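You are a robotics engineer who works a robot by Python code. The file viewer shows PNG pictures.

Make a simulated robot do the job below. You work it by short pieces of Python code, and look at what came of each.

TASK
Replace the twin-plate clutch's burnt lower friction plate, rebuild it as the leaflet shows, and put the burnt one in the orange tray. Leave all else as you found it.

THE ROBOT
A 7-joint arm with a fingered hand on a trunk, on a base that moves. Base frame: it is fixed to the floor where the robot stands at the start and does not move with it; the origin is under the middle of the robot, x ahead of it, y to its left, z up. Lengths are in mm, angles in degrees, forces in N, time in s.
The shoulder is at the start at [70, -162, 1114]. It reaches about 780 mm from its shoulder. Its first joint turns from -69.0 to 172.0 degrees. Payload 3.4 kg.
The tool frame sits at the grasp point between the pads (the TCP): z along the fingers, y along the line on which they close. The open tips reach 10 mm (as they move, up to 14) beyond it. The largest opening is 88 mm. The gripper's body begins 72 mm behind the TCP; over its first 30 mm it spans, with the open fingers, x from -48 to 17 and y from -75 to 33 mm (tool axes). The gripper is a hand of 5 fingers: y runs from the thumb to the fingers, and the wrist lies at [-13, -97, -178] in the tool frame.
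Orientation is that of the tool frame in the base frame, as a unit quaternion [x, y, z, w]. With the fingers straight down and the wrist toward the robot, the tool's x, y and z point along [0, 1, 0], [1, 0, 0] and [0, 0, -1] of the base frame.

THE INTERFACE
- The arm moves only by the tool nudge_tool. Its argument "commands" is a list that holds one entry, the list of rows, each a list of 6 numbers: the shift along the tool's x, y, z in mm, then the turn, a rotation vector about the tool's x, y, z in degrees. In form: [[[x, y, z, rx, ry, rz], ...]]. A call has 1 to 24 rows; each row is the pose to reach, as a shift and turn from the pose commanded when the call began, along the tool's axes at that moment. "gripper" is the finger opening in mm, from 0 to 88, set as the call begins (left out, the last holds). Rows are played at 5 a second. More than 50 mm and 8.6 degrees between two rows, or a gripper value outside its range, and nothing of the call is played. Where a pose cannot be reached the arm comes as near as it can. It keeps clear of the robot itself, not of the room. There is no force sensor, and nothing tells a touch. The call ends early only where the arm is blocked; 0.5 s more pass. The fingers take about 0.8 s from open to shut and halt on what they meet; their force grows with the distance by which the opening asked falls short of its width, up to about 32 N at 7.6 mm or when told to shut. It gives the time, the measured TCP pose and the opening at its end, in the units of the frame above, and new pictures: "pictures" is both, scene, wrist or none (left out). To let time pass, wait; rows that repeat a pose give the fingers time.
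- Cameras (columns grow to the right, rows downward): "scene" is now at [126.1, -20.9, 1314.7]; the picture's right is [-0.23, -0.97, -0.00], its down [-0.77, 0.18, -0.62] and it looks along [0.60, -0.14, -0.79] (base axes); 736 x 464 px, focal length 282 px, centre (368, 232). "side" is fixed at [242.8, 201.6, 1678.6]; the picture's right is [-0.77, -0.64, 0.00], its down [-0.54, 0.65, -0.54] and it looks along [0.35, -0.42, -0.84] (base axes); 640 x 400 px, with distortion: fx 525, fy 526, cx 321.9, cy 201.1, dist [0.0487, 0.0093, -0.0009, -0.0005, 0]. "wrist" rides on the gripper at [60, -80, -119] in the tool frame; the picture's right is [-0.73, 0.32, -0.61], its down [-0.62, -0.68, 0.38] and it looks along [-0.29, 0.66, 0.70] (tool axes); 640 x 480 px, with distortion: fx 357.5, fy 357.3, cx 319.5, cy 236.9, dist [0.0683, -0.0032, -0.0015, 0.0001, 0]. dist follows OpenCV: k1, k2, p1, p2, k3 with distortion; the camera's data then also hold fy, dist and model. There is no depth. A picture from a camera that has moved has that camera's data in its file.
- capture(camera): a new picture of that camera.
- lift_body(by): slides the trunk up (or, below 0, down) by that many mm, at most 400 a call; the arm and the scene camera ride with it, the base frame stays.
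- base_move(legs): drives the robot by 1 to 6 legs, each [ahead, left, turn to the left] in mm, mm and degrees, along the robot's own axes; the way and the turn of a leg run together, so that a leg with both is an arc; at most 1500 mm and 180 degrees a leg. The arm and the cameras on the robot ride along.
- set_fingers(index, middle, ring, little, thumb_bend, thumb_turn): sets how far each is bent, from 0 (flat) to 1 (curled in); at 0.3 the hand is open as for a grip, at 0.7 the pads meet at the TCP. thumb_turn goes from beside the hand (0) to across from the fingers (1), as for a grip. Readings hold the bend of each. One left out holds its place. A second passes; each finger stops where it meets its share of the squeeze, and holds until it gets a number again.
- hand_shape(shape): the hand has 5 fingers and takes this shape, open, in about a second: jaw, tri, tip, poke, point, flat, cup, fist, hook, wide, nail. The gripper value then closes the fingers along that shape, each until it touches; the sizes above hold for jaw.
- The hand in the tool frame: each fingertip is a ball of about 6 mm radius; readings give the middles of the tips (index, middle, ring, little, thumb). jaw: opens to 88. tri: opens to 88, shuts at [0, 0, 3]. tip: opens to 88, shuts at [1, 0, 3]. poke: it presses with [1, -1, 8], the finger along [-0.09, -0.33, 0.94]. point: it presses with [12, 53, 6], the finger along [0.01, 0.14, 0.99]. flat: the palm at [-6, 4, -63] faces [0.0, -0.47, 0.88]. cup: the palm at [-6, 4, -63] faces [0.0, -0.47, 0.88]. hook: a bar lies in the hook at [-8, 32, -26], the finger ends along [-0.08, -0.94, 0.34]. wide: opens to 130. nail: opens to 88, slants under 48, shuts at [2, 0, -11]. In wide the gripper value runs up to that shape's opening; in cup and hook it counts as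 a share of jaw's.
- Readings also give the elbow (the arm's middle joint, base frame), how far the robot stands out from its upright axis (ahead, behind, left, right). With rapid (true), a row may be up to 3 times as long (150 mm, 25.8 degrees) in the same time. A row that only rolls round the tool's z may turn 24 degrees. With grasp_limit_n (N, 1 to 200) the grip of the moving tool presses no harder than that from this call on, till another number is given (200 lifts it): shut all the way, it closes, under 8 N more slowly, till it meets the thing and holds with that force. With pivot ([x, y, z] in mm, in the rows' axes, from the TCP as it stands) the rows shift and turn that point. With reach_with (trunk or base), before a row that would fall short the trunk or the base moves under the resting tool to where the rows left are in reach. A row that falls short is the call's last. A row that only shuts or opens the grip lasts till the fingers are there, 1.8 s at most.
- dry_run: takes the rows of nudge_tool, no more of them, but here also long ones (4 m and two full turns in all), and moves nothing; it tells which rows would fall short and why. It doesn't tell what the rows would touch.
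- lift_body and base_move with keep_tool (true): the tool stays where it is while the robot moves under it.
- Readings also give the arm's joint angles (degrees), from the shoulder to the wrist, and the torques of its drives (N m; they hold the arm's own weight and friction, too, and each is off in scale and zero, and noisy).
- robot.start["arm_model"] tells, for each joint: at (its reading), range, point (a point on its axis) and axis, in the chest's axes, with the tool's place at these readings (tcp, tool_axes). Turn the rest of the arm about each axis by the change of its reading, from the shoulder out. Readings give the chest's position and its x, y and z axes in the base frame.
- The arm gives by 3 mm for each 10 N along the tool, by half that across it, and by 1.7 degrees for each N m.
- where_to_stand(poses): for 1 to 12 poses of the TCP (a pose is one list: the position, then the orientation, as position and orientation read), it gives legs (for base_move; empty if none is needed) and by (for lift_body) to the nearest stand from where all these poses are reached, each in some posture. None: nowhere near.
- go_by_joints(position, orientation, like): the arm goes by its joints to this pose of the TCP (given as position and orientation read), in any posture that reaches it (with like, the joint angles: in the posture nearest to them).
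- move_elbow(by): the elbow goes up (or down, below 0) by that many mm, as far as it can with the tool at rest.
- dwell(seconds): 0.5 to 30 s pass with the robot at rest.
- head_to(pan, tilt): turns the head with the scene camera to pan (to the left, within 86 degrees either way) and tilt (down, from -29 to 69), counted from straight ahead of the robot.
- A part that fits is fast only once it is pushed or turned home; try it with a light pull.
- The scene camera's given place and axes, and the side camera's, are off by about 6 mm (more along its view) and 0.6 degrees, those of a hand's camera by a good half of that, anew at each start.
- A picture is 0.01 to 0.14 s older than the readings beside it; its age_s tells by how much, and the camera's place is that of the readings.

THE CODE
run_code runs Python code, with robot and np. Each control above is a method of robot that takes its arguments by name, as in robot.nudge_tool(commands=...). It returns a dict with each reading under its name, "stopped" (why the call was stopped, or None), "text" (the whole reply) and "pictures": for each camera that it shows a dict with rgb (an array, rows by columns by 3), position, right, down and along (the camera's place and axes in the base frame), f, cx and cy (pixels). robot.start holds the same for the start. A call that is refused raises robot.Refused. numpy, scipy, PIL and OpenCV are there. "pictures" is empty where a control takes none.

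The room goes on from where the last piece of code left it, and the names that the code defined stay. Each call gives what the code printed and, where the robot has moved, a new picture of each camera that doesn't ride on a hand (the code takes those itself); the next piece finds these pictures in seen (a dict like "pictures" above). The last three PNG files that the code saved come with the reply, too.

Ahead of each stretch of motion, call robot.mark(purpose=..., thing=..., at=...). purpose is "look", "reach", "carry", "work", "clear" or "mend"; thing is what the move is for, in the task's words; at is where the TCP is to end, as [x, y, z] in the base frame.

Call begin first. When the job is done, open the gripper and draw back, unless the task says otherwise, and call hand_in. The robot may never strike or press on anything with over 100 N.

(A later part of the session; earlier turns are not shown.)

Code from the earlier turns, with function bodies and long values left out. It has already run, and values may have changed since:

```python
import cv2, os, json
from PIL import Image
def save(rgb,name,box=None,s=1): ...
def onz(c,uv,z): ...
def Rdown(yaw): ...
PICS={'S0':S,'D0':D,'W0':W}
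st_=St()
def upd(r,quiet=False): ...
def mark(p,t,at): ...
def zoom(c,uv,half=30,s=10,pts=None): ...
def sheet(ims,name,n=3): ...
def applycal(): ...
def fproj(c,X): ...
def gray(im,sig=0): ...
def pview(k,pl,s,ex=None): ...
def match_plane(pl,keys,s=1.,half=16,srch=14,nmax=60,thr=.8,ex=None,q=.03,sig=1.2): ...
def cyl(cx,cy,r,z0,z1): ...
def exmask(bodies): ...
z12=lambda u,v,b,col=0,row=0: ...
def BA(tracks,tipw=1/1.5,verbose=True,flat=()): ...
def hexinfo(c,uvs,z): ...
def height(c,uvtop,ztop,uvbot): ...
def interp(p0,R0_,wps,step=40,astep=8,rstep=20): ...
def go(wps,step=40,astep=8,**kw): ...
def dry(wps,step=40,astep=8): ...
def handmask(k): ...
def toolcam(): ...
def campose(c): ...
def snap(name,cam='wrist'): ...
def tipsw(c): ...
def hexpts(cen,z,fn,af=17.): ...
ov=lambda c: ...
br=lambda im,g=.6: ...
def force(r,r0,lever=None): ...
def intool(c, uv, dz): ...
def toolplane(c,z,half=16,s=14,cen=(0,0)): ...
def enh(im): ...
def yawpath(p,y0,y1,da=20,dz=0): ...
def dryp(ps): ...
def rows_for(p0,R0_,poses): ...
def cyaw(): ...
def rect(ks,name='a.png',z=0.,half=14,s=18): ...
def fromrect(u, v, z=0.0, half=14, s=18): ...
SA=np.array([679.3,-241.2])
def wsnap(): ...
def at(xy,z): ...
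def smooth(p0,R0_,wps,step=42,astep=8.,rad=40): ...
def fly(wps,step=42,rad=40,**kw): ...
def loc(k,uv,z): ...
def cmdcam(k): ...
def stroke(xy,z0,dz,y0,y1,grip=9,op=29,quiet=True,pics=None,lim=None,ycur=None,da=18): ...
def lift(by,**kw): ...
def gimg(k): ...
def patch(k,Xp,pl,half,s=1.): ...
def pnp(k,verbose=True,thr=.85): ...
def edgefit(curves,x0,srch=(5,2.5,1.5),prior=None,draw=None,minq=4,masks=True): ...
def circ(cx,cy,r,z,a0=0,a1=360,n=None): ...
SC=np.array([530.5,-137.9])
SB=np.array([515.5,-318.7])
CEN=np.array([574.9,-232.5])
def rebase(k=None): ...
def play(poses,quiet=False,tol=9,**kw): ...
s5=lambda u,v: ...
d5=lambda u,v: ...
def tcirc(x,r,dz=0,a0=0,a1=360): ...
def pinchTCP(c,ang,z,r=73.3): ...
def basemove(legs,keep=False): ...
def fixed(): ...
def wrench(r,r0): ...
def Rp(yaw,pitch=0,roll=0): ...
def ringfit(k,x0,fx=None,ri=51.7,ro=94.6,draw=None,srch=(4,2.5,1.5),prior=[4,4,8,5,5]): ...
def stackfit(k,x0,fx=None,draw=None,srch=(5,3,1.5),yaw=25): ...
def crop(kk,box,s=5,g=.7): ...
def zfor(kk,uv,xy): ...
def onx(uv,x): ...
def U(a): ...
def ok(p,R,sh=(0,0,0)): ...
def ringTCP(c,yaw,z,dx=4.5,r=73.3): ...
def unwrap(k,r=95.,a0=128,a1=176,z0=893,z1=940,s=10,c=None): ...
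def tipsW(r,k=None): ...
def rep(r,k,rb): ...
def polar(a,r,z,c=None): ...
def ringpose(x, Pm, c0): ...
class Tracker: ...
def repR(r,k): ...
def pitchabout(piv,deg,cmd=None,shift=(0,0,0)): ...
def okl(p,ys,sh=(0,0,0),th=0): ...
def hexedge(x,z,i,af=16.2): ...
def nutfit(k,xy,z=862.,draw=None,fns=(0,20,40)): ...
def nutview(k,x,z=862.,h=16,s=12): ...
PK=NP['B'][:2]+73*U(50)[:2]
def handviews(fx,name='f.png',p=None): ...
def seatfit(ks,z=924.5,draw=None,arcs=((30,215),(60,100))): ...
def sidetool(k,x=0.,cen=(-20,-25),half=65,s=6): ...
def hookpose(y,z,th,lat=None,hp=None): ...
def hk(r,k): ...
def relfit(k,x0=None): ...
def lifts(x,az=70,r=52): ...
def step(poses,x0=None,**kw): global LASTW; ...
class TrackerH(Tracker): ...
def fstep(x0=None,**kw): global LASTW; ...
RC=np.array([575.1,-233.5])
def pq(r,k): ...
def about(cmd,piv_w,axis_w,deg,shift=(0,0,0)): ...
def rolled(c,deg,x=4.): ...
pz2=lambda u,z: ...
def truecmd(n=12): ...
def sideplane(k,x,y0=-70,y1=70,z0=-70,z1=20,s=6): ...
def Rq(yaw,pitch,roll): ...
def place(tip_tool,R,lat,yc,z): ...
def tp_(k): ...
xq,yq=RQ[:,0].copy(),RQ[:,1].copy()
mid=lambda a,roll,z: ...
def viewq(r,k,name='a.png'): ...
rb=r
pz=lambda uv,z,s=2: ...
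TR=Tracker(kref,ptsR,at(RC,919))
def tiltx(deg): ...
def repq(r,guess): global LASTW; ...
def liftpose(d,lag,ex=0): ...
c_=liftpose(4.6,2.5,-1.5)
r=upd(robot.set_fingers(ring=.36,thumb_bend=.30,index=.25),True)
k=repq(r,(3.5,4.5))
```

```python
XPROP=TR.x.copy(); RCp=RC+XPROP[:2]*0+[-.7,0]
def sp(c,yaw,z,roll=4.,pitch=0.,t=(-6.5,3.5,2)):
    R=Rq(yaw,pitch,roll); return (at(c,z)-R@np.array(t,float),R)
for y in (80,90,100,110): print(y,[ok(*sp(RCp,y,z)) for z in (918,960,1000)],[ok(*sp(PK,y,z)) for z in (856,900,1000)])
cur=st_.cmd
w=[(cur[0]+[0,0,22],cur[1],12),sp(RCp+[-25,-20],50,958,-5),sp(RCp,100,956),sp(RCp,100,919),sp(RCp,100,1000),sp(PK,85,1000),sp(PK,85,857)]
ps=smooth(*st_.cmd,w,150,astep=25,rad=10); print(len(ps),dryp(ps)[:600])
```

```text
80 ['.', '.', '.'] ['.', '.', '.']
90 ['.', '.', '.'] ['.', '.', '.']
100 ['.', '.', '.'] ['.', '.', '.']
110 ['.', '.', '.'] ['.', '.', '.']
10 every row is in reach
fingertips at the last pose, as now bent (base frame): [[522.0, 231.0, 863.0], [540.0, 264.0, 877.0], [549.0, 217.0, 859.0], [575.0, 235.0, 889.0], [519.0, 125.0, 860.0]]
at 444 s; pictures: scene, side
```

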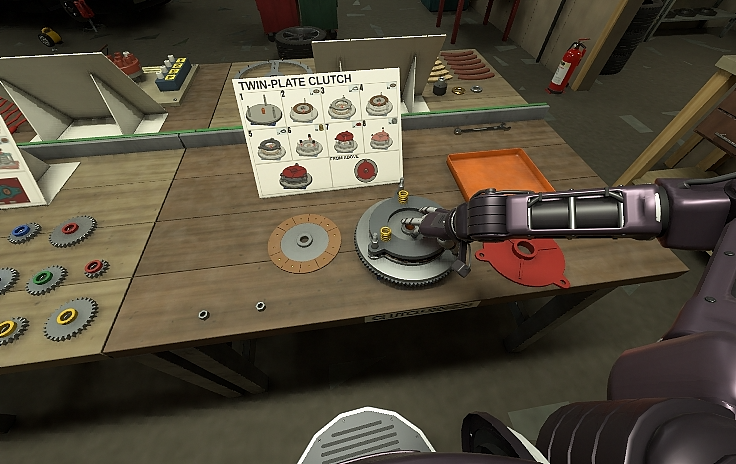

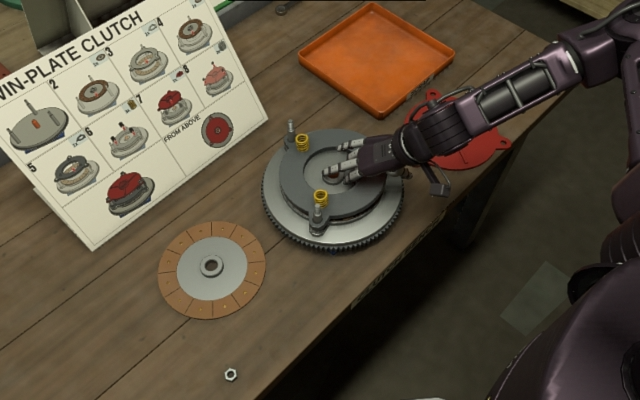

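```python
def clear(ps,tips,obs):
    out={}
    base=np.array([[5,14,-62],[-9,14,-62],[-22,14,-62],[-35,10,-68],[-8,-25,-55]],float)
    for p,R in ps:
        for f in range(5):
            for s in np.linspace(0,1,7):
                X=p+R@(np.array(tips[f])*(1-s)+base[f]*s); rad=6.5 if f<4 else 7+9*s
                for n,(xy,rr,top) in obs.items():
                    d=np.hypot(max(np.linalg.norm(X[:2]-xy[:2])-rr,0),max(X[2]-top,0))-rad
                    if d<out.get(n,(99,))[0]: out[n]=(round(d,1),f)
    return out
OBS={'spB':(polar(235.2,72,0),12,967),'spC':(polar(115.2,72,0),12,962),'spA':(polar(-4.8,72,0),12,957),'pA':(at(SA,0),7,976),'pB':(at(SB,0),7,976),'pC':(at(SC,0),7,976),'pin':(at(CEN,0),9,933)}
YS=98
w=[sp(RCp+[-22,-14],40,962,-6),sp(RCp+[-3,-2],62,960,0),sp(RCp,YS,950)]
up=(cur[0]+[0,0,24],cur[1]); ps=smooth(*up,w,25,rad=10)
tips=[[5,42,3],[-9,42,3],[-23,42,0],[-45,64,-31],[-2,-42,2]]
print(len(ps),clear(ps,tips,OBS))
mark('reach','pressure ring',sp(RCp,YS,919)[0])
r=go([up],step=12,quiet=True)
r=upd(robot.set_fingers(index=.38,middle=.385,ring=.38,thumb_bend=.40),True); print(r['bend'])
r=play(ps); k=wsnap(); pnp(k); print(r['bend'],r['fingertips']); save(br(PICS[k]['rgb'],.7),'a.png',s=2)
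```

```text
10 {'spB': (np.float64(-0.5), 4), 'spC': (np.float64(13.0), 0), 'spA': (np.float64(32.9), 2), 'pB': (np.float64(25.6), 4), 'pC': (np.float64(51.5), 0), 'pin': (np.float64(15.6), 1), 'pA': (np.float64(46.5), 3)}
[0.33, 0.3, 0.38, 0.0, 0.36, 0.98]
t=448.9 p [ 568.4 -238.1  953.1] yaw 98.0 z-ax [-4.13 -0.06] gap 71.7 q [86.8, 47.7, -106.1, 68.9, 134.4, -71.3, -88.9]  
   err [-0.2  -0.25  0.65] [0.5  0.17 0.01]
W198 n 9 med 0.25 sg [0.53 0.55 0.63] tcp [ 569.19 -240.29  952.89] -cmd [ 0.58 -2.44  0.45] rot [0.39 0.16 0.09]
[0.32, 0.38, 0.38, 0.0, 0.37, 0.98] [[4.5, 47.6, 2.9], [-8.9, 40.9, 3.3], [-23.4, 41.8, 0.0], [-45.8, 63.8, -31.3], [0.0, -38.8, 2.5]]
at 449 s; pictures: scene, side, a.png
```

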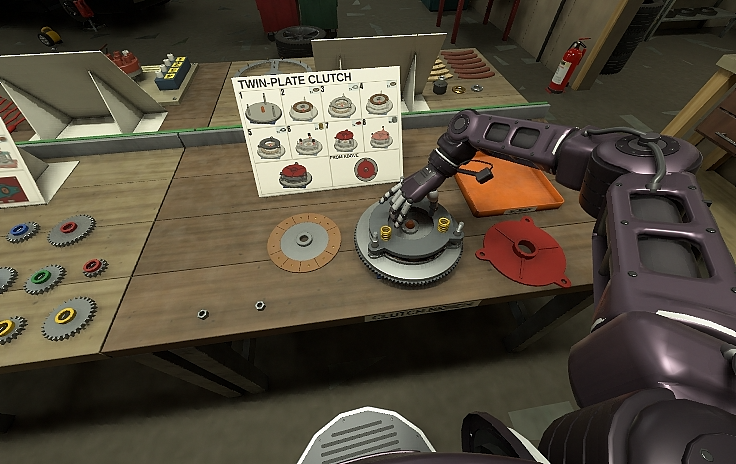

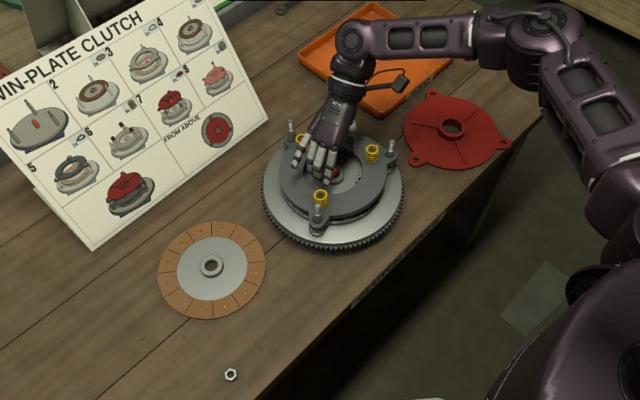

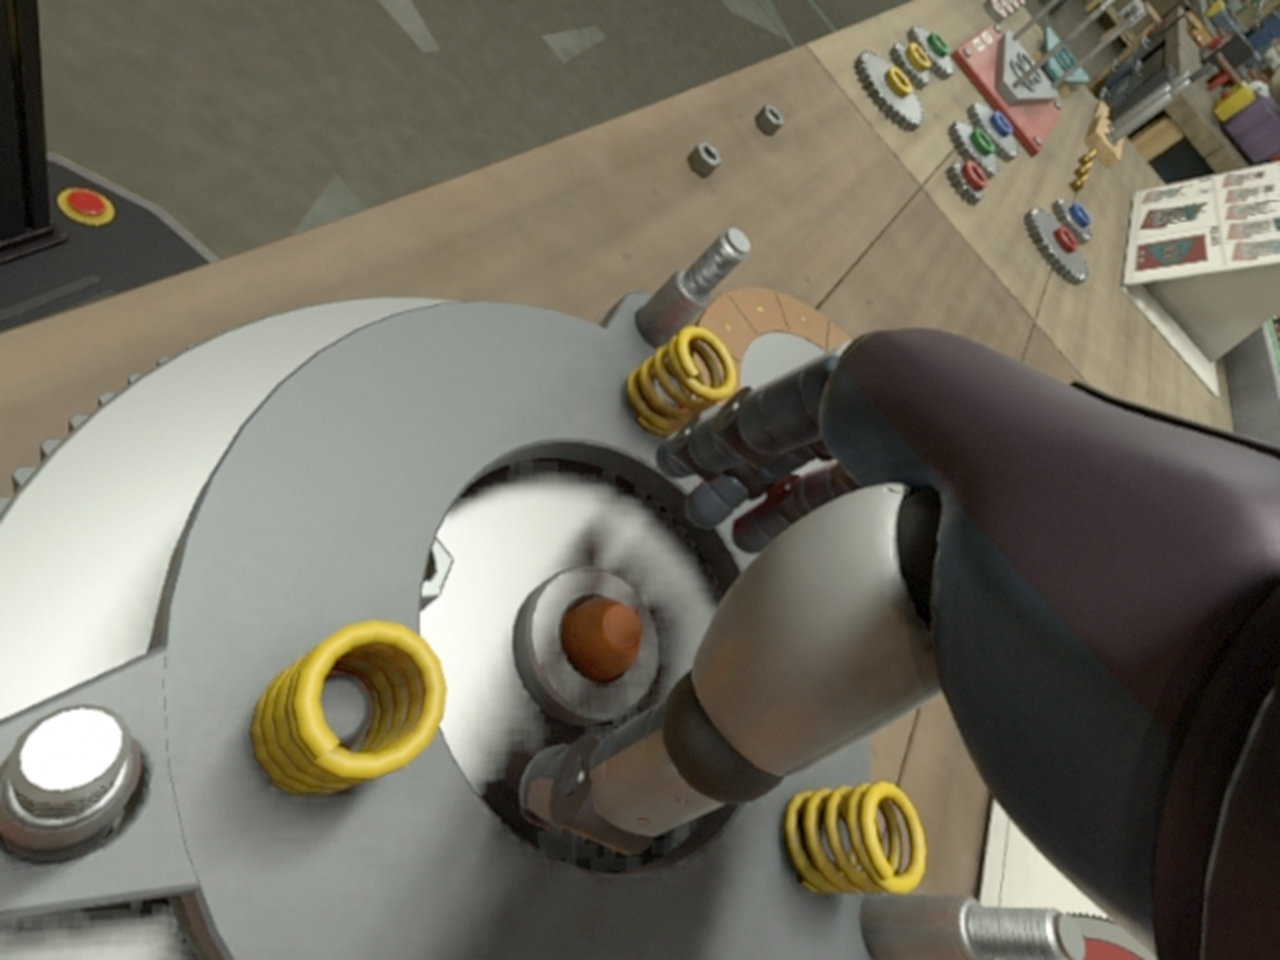

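```python
c=PICS[k]; im=br(cv2.resize(c['rgb'],None,fx=2,fy=2,interpolation=cv2.INTER_CUBIC),.7).copy()
A=np.arange(0,360,6); c0=at(RC,919)
for rr,z,col in ((52,924.3,(0,255,0)),(52,912.3,(0,255,255)),(95,924.3,(0,255,0))):
    P_=ringpose(XPROP,np.array([polar(a,rr,z) for a in A]),c0)
    for u in fproj(c,P_): cv2.circle(im,(int(u[0]*2+.5),int(u[1]*2+.5)),2,col,-1)
for u in fproj(c,np.array([at(CEN,920.5)+20*U(a) for a in range(0,360,15)]+[at(SB,975.5)+4.3*U(a) for a in range(0,360,45)]+[at(SC,975.5),at(SA,975.5)])): cv2.circle(im,(int(u[0]*2+.5),int(u[1]*2+.5)),2,(255,0,0),-1)
Image.fromarray(im).save('a.png')
```

```text
at 449 s; pictures: a.png
```

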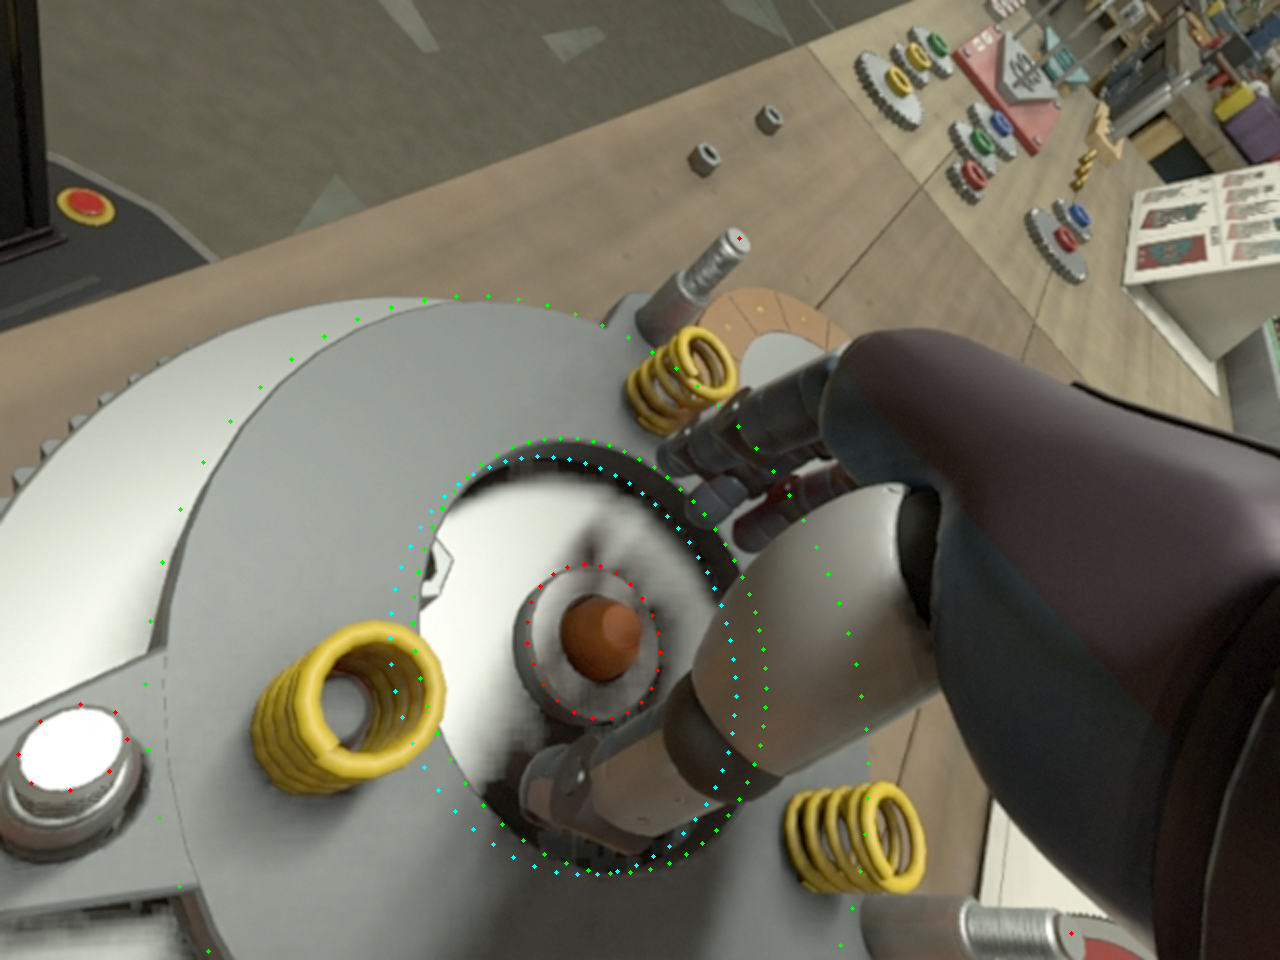

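```python
def ringfit(k,x0,ri=52.,ro=92.7,ai=((115,215),(255,330)),ao=((128,222),(248,335)),free=False,draw=None,prior=(3,3,3,2,2)):
    if free:
        cur=[(k,lambda x,a=a:tcirc(x,x[5],0,*a)) for a in ai]+[(k,lambda x,a=a:tcirc(x,x[6],0,*a)) for a in ao]
        return edgefit(cur,list(x0)+[ri,ro],srch=(6,3,1.5),prior=list(prior)+[1,3],draw=draw)
    cur=[(k,lambda x,a=a:tcirc(x,ri,0,*a)) for a in ai]+[(k,lambda x,a=a:tcirc(x,ro,0,*a)) for a in ao]
    return edgefit(cur,x0,srch=(6,3,1.5),prior=list(prior),draw=draw)
x0=[574.3,-233.7,932,-2.1,3.75]
print(ringfit(k,x0,free=True,prior=(3,3,.7,2,2),draw=('a.png',800)))
for kk,ai,ao in (('W171',((-20,130),),((5,100),(128,140))),('W158',((-30,100),),((5,100),(128,145))),('W179',((70,200),),((130,200),))):
    print(kk,ringfit(kk,[575,-233,924.3,0,0],ai=ai,ao=ao,free=True,prior=(3,3,.3,.1,.1)))
print(nutfit(k,[527,-248],924.3)); print(onz(PICS[k],np.array([[453,562],[438,596],[436,538]])/2,924.3))
```

```text
(array([ 575.56, -233.31,  932.02,   -1.81,    3.8 ,   51.56,   94.25]), '13:0.16 6:0.12 16:0.25 1:0.04')
W171 (array([ 576.1 , -233.07,  924.32,   -0.04,   -0.02,   52.  ,   94.94]), '27:0.26 14:0.18 6:0.08')
W158 (array([ 575.07, -233.38,  924.33,    0.  ,   -0.06,   52.09,   95.37]), '22:0.10 16:0.35 4:0.15')
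W179 (array([ 575.99, -232.64,  924.34,    0.01,    0.01,   51.95,   95.22]), '15:0.13 14:0.15')
(array([ 527.7, -249. ,   14.1]), 8.52)
[[ 534.19 -245.76  924.3 ]
 [ 536.85 -254.52  924.3 ]
 [ 527.5  -244.04  924.3 ]]
at 449 s; pictures: a.png
```

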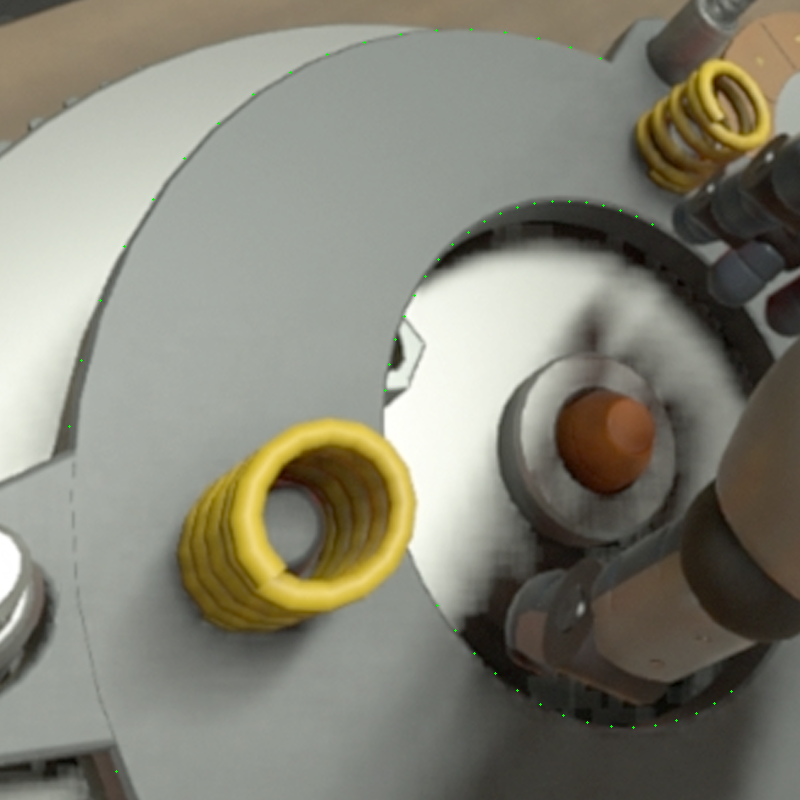

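```python
RCp=np.array([575.6,-233.3]); RS=Rq(YS,0,6); xs,ys=Rdown(YS)[:,0],Rdown(YS)[:,1]; BS=np.c_[xs,ys,[0,0,1]]
OFFS=np.array([-.6,2.2,-.45])
def spz(z,yo=2.): p_,R_=sp(RCp,YS,z,6.,t=(-6,yo,2.5)); return (p_+OFFS,R_)
def ps_(r,k):
    T=tipsW(r,k); d=T-at(RCp,0); p,R=campose(PICS[k])
    print(k,'lag',np.round((st_.cmd[0]-OFFS-p)@BS,1),'F',np.round(wrench(r,rb)[0][:3]@BS,1),'| i,m,r,t x',np.round(d@xs,1)[[0,1,2,4]],'y',np.round(d@ys,1)[[0,1,2,4]],'z',T[[0,1,2,4],2],'t',r['time']); print('    tips',np.array(r['fingertips'])[[0,1,2,4]].tolist(),r['bend'])
r=upd(robot.set_fingers(index=.385),True)
r=go([spz(938),spz(925)],step=8,quiet=True); rb=r; k=wsnap(); pnp(k); ps_(r,k)
print(ringfit(k,[575.6,-233.3,931.8,-1.9,3.8],ro=95,prior=(3,3,3,.5,.5),draw=('b.png',700))); save(br(PICS[k]['rgb'],.7),'a.png',s=2)
```

```text
W199 n 10 med 0.31 sg [0.53 0.54 0.63] tcp [ 570.35 -236.69  932.08] -cmd [ 0.72 -2.81  4.42] rot [ 1.1   0.05 -0.23]
W199 lag [ 0.   0.6 -4. ] F [0. 0. 0.] | i,m,r,t x [ 11.8  -3.  -17.7   6.1] y [ 49.1  38.4  39.1 -41.4] z [932.6 928.7 930.5 928.9] t 451.0
    tips [[6.2, 51.7, 1.1], [-8.9, 40.9, 3.3], [-23.4, 41.8, 0.0], [0.0, -38.8, 2.5]] [0.28, 0.38, 0.38, 0.0, 0.37, 0.98]
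(array([ 574.48, -231.19,  930.45,   -3.51,    3.34]), '14:0.23 6:0.25 17:0.26 1:0.11')
at 451 s; pictures: scene, side, b.png, a.png
```

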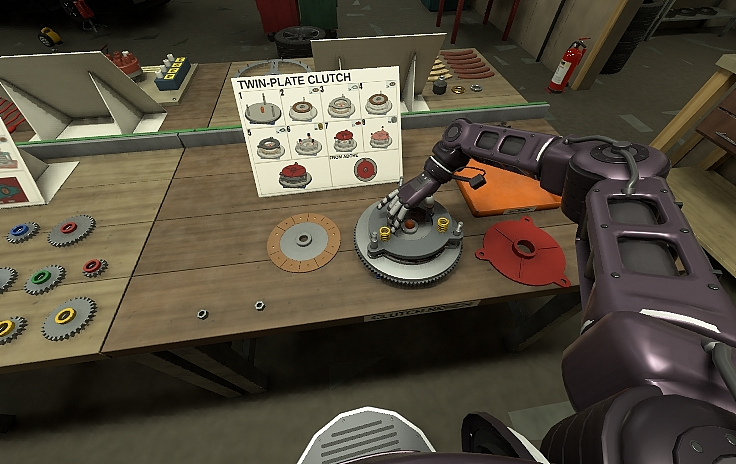

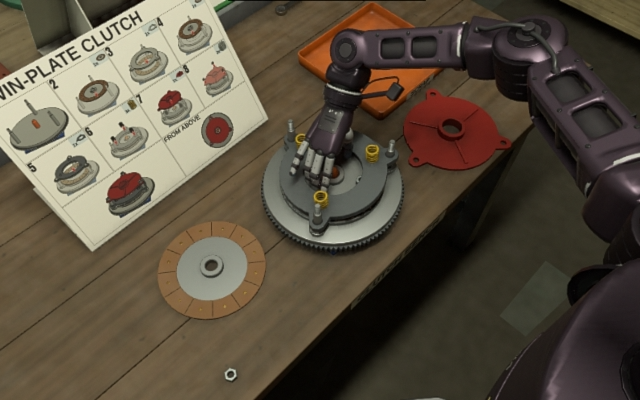

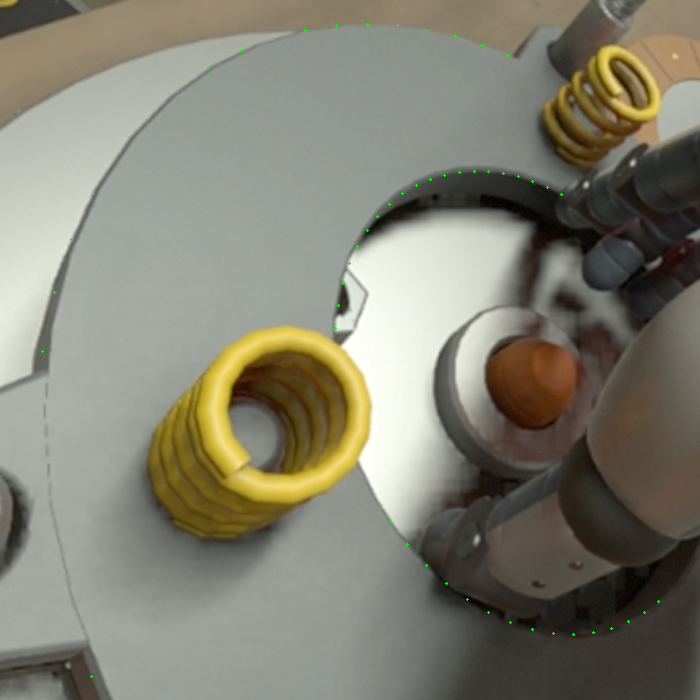

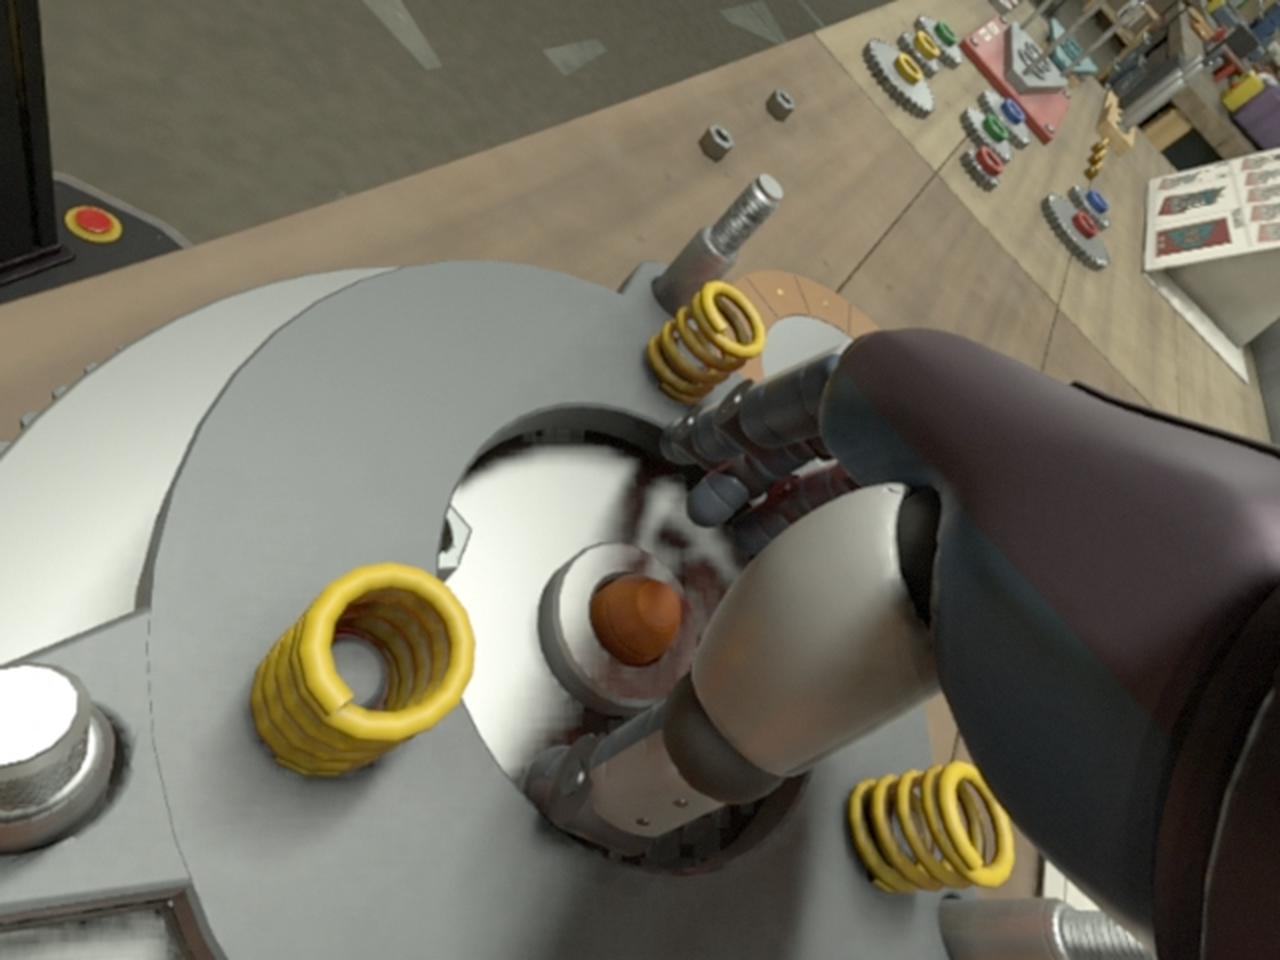

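```python
mark('mend','pressure ring',spz(936)[0])
r=go([spz(937)],step=8,quiet=True)
r=upd(robot.set_fingers(index=.44),True); k=wsnap(); pnp(k); rb=r; ps_(r,k)
print(ringfit(k,[575.6,-233.3,931.8,-1.9,3.8],ro=95,prior=(3,3,3,1,1),draw=('b.png',700)))
```

```text
W200 n 11 med 0.23 sg [0.5  0.52 0.62] tcp [ 569.9  -235.36  939.18] -cmd [ 0.27 -1.48 -0.49] rot [ 0.26  0.07 -0.01]
W200 lag [-0.2 -0.8  0.9] F [0. 0. 0.] | i,m,r,t x [ 11.6  -2.5 -17.3   6.4] y [ 42.9  39.6  40.6 -40.3] z [936.6 935.1 936.9 937.3] t 452.8
    tips [[5.4, 44.2, 3.4], [-8.9, 40.9, 3.3], [-23.4, 41.8, 0.0], [0.3, -39.1, 1.7]] [0.33, 0.38, 0.38, 0.0, 0.37, 0.98]
(array([ 575.35, -232.26,  930.15,   -1.94,    3.97]), '13:0.18 5:0.14 17:0.22 1:0.03')
at 453 s; pictures: scene, side, b.png
```

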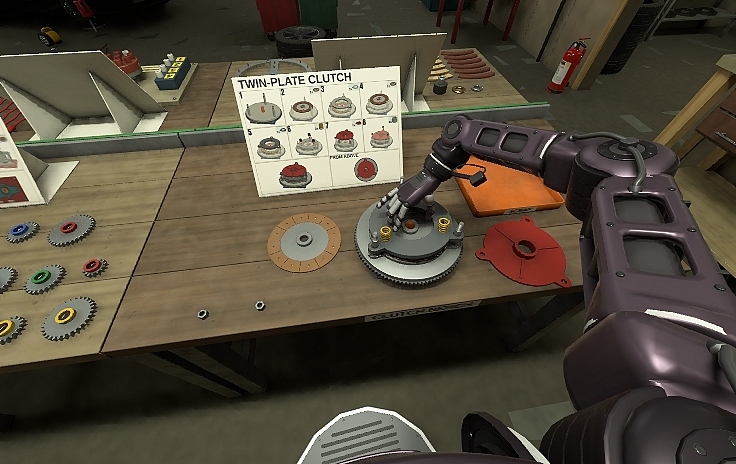

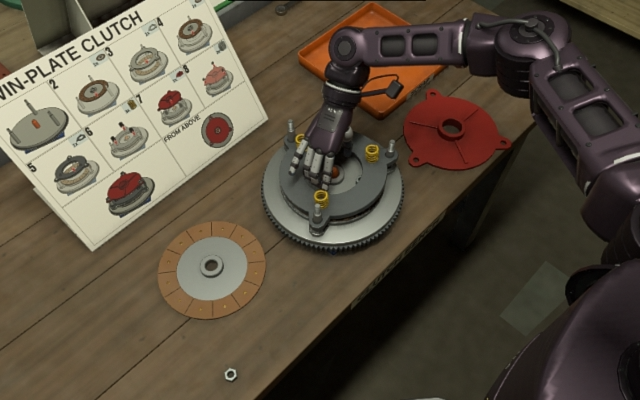

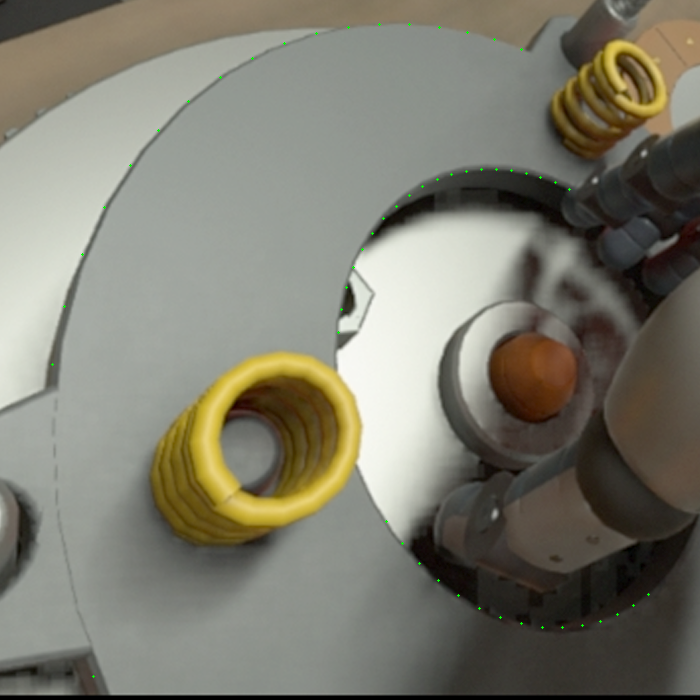

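```python
RCp=np.array([575.4,-232.6]); OFFS=np.array([-.3,1.3,0.])
mark('reach','pressure ring',spz(918)[0])
r=go([spz(926,2.7)],step=6,quiet=True); k=wsnap(); pnp(k,False); ps_(r,k)
if wrench(r,rb)[0][2]>-4:
    rb=r; r=go([spz(917.5,2.7)],step=4,quiet=True); k=wsnap(); pnp(k); ps_(r,k)
print(ringfit(k,[575.6,-233.3,931.,-1.9,3.8],ro=95,prior=(3,3,3,1,1))); save(br(PICS[k]['rgb'],.7),'a.png',s=2)
```

```text
W201 lag [ 0.9 -1.7 -2.2] F [1.2 0.8 0.2] | i,m,r,t x [ 10.5  -3.7 -18.4   5.3] y [ 43.2  39.9  40.7 -40.1] z [928.7 927.3 929.1 929.4] t 453.5
    tips [[5.4, 44.2, 3.4], [-8.9, 40.9, 3.3], [-23.4, 41.8, 0.0], [0.3, -39.1, 1.7]] [0.33, 0.38, 0.38, 0.0, 0.37, 0.98]
W202 n 9 med 0.25 sg [0.52 0.53 0.63] tcp [ 569.27 -236.59  922.9 ] -cmd [-0.55 -1.82  2.29] rot [ 0.76 -0.14 -0.1 ]
W202 lag [-0.9  0.4 -2.3] F [ 1.6  2.  -5.1] | i,m,r,t x [ 12.3  -1.9 -16.7   7.1] y [ 41.1  36.8  38.6 -42.2] z [920.6 919.  921.1 920.7] t 454.6
    tips [[5.4, 44.2, 3.4], [-8.9, 39.8, 3.5], [-23.4, 41.8, 0.0], [0.3, -39.1, 1.7]] [0.33, 0.39, 0.38, 0.0, 0.37, 0.98]
(array([ 575.01, -232.35,  930.7 ,   -2.01,    4.03]), '13:0.23 9:0.16 18:0.33 1:0.01')
at 455 s; pictures: scene, side, a.png
```

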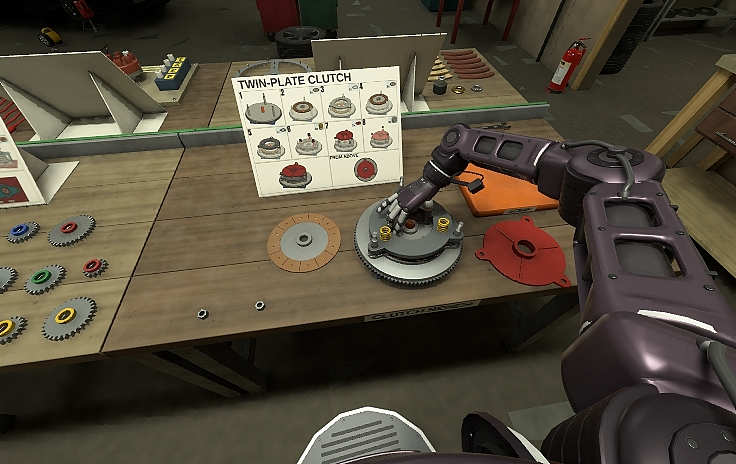

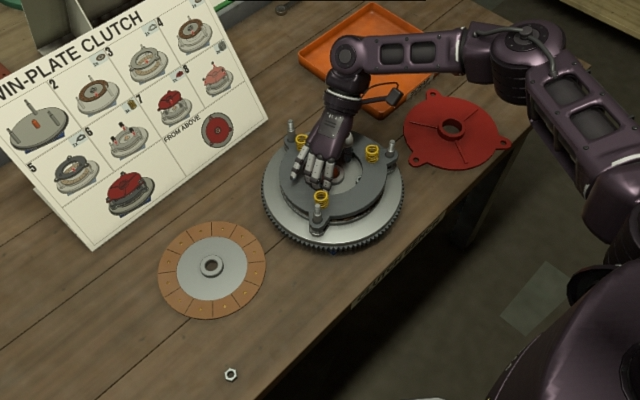

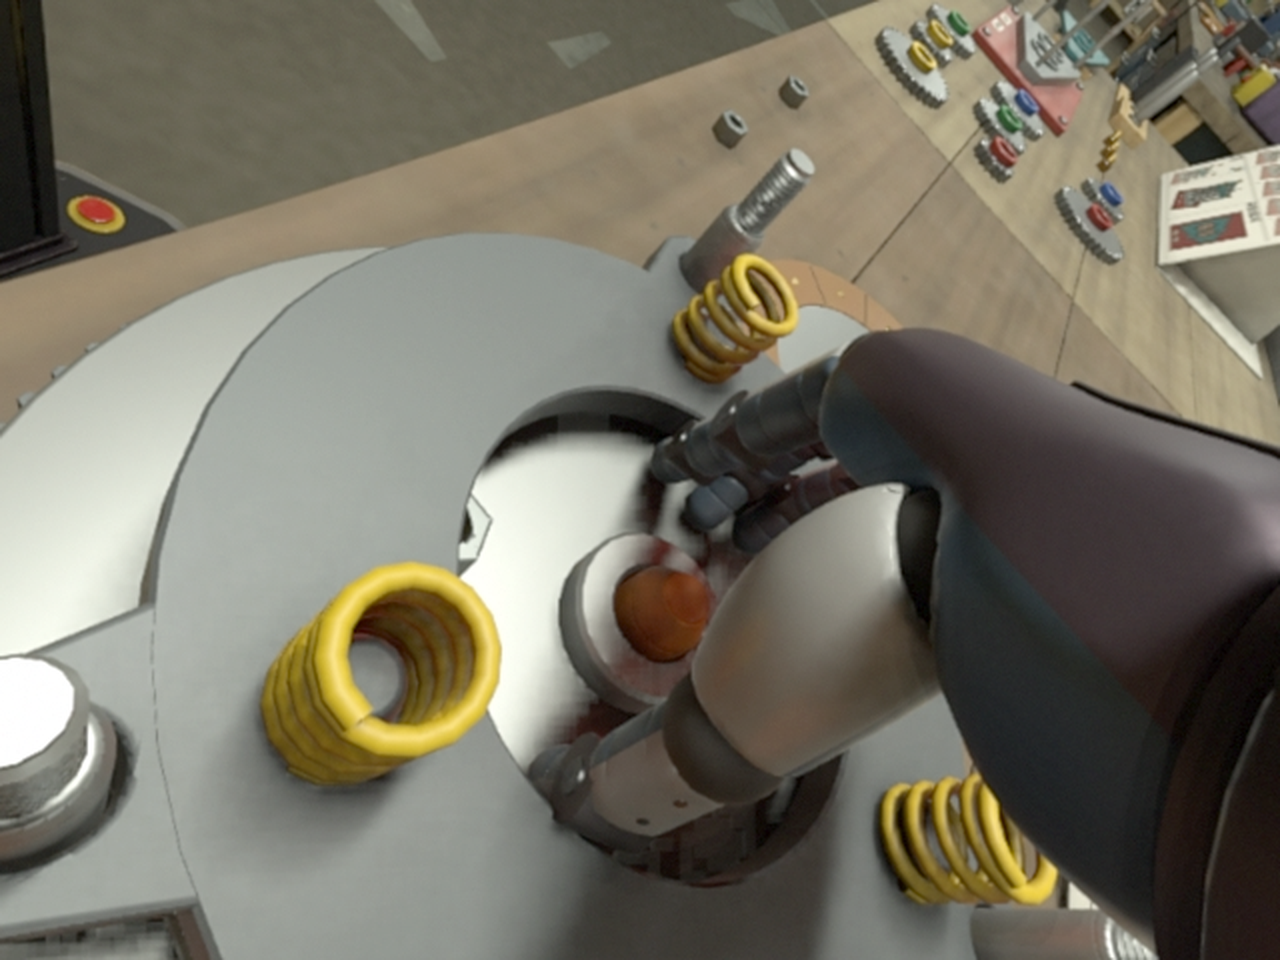

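```python
mark('work','pressure ring',spz(916)[0])
r=go([spz(915.5,2.7)],step=4,quiet=True); rpress=r
r=upd(robot.set_fingers(index=0.,middle=0.,ring=0.,thumb_bend=0.),True); k=wsnap(); pnp(k,False); ps_(r,k)
r=upd(robot.dwell(seconds=1.),True); k=wsnap(); pnp(k,False); ps_(r,k)
print(ringfit(k,[575.6,-233.3,931.,-1.9,3.8],ro=95,prior=(3,3,3,2,2))); save(br(PICS[k]['rgb'],.7),'a.png',s=2)
```

```text
W203 lag [ 0.9  2.1 -2.8] F [-2.5  6.6 -7.3] | i,m,r,t x [ 13.5  -3.7 -18.7  12.1] y [ 44.8  41.3  41.3 -45.9] z [920.7 918.7 920.  917.3] t 456.4
    tips [[8.1, 49.7, 2.6], [-9.2, 46.0, 2.9], [-24.0, 45.9, 0.2], [7.3, -41.1, 3.9]] [0.29, 0.34, 0.33, 0.0, 0.32, 0.94]
W204 lag [ 0.6  3.3 -2.8] F [ 2.3  8.8 -5.6] | i,m,r,t x [ 14.2  -3.1 -18.1  12.2] y [ 43.6  40.3  40.3 -47.1] z [921.  919.  920.3 917. ] t 457.4
    tips [[8.1, 49.7, 2.6], [-9.2, 46.0, 2.9], [-24.0, 45.9, 0.2], [7.3, -41.1, 3.9]] [0.29, 0.34, 0.34, 0.0, 0.32, 0.94]
(array([ 575.57, -232.06,  930.44,   -2.02,    4.09]), '13:0.27 8:0.17 17:0.20 1:0.11')
at 457 s; pictures: scene, side, a.png
```

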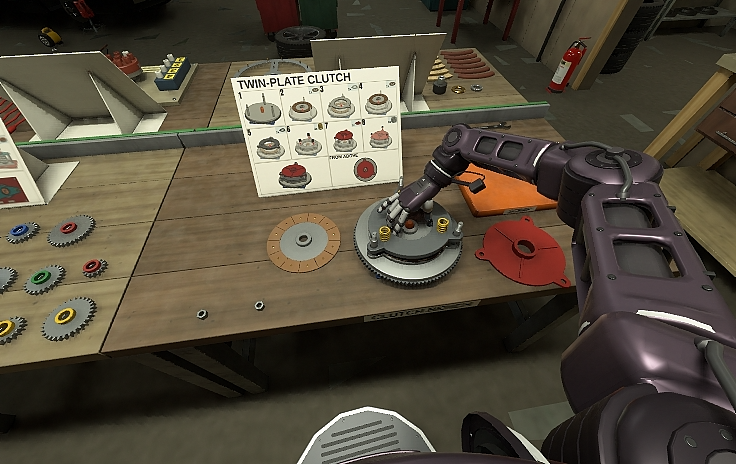

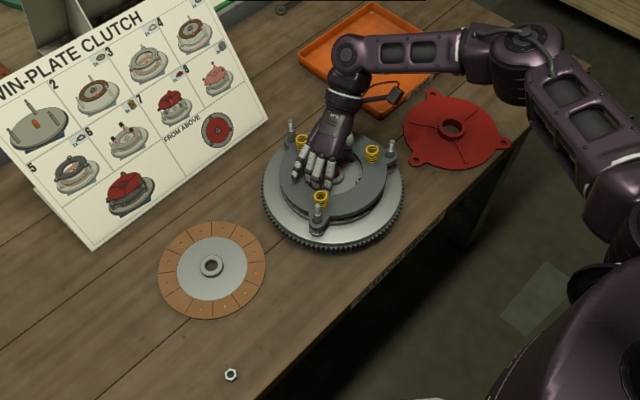

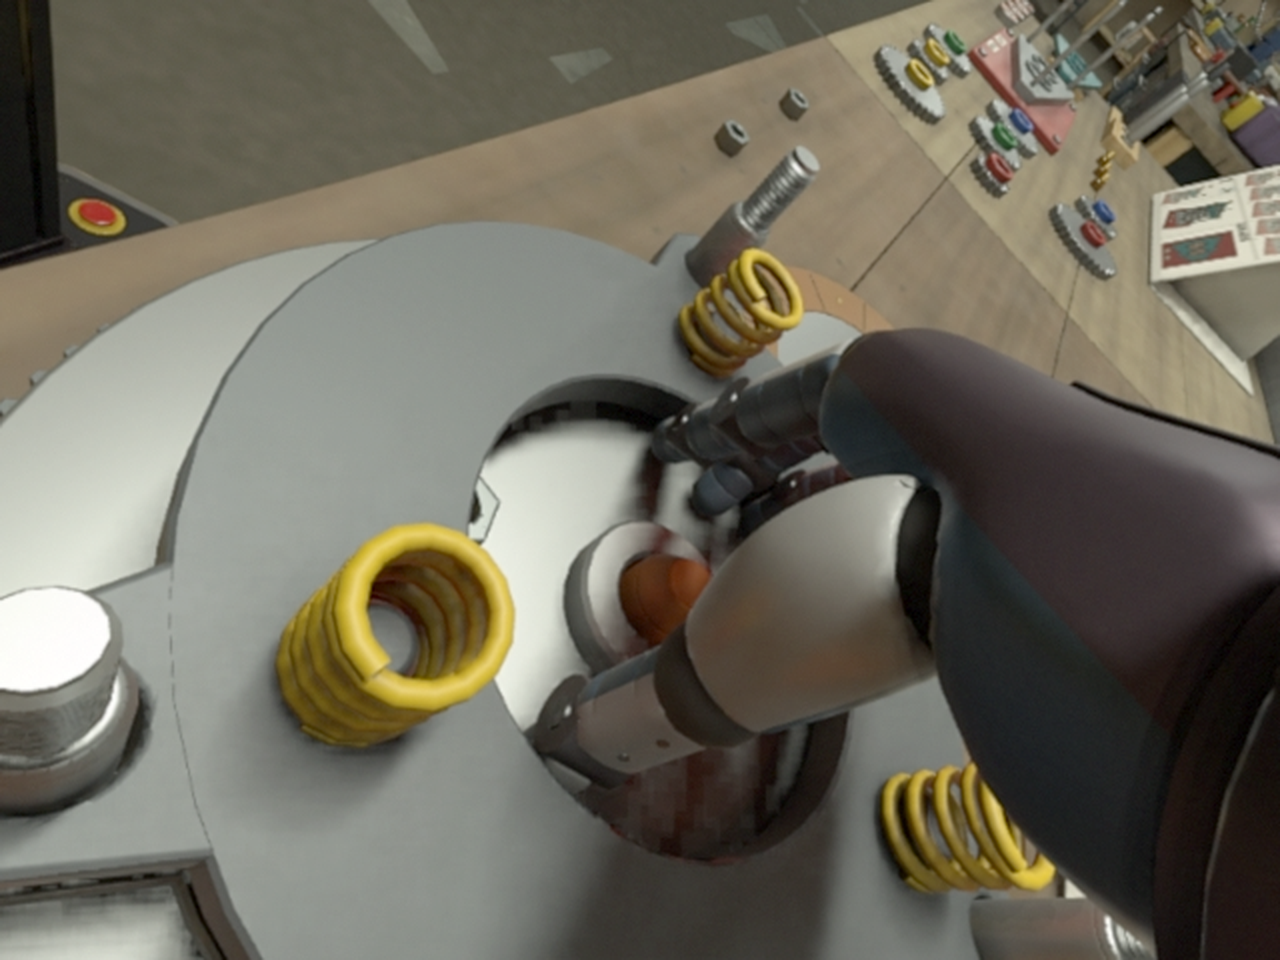

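```python
def viewS(r,k,cen,name='a.png'):
    c=PICS[k]; T=tipsW(r,k); u=fproj(c,T)
    fx=fixed(); d=PICS[fx[1]]; pnp(fx[1],False); e=br(zoom(d,fproj(d,cen[None])[0],42,10,pts=fproj(d,T)),.7)
    s_=PICS[fx[0]]; g=br(zoom(s_,fproj(s_,cen[None])[0],30,14,pts=fproj(s_,T)),.7)
    a=br(zoom(c,u[1],42,10,pts=u),.5); f=br(zoom(c,u[4],60,7,pts=u),.6)
    sheet([a,f,e,g],name,2); return fx
fx=viewS(r,k,at(RCp,925)); print(st_.r['position']-st_.cmd[0],campose(PICS[k])[0]-st_.cmd[0])
```

```text
[-0.23 -2.43  3.49] [ 1.32 -4.46  2.8 ]
at 457 s; pictures: a.png
```

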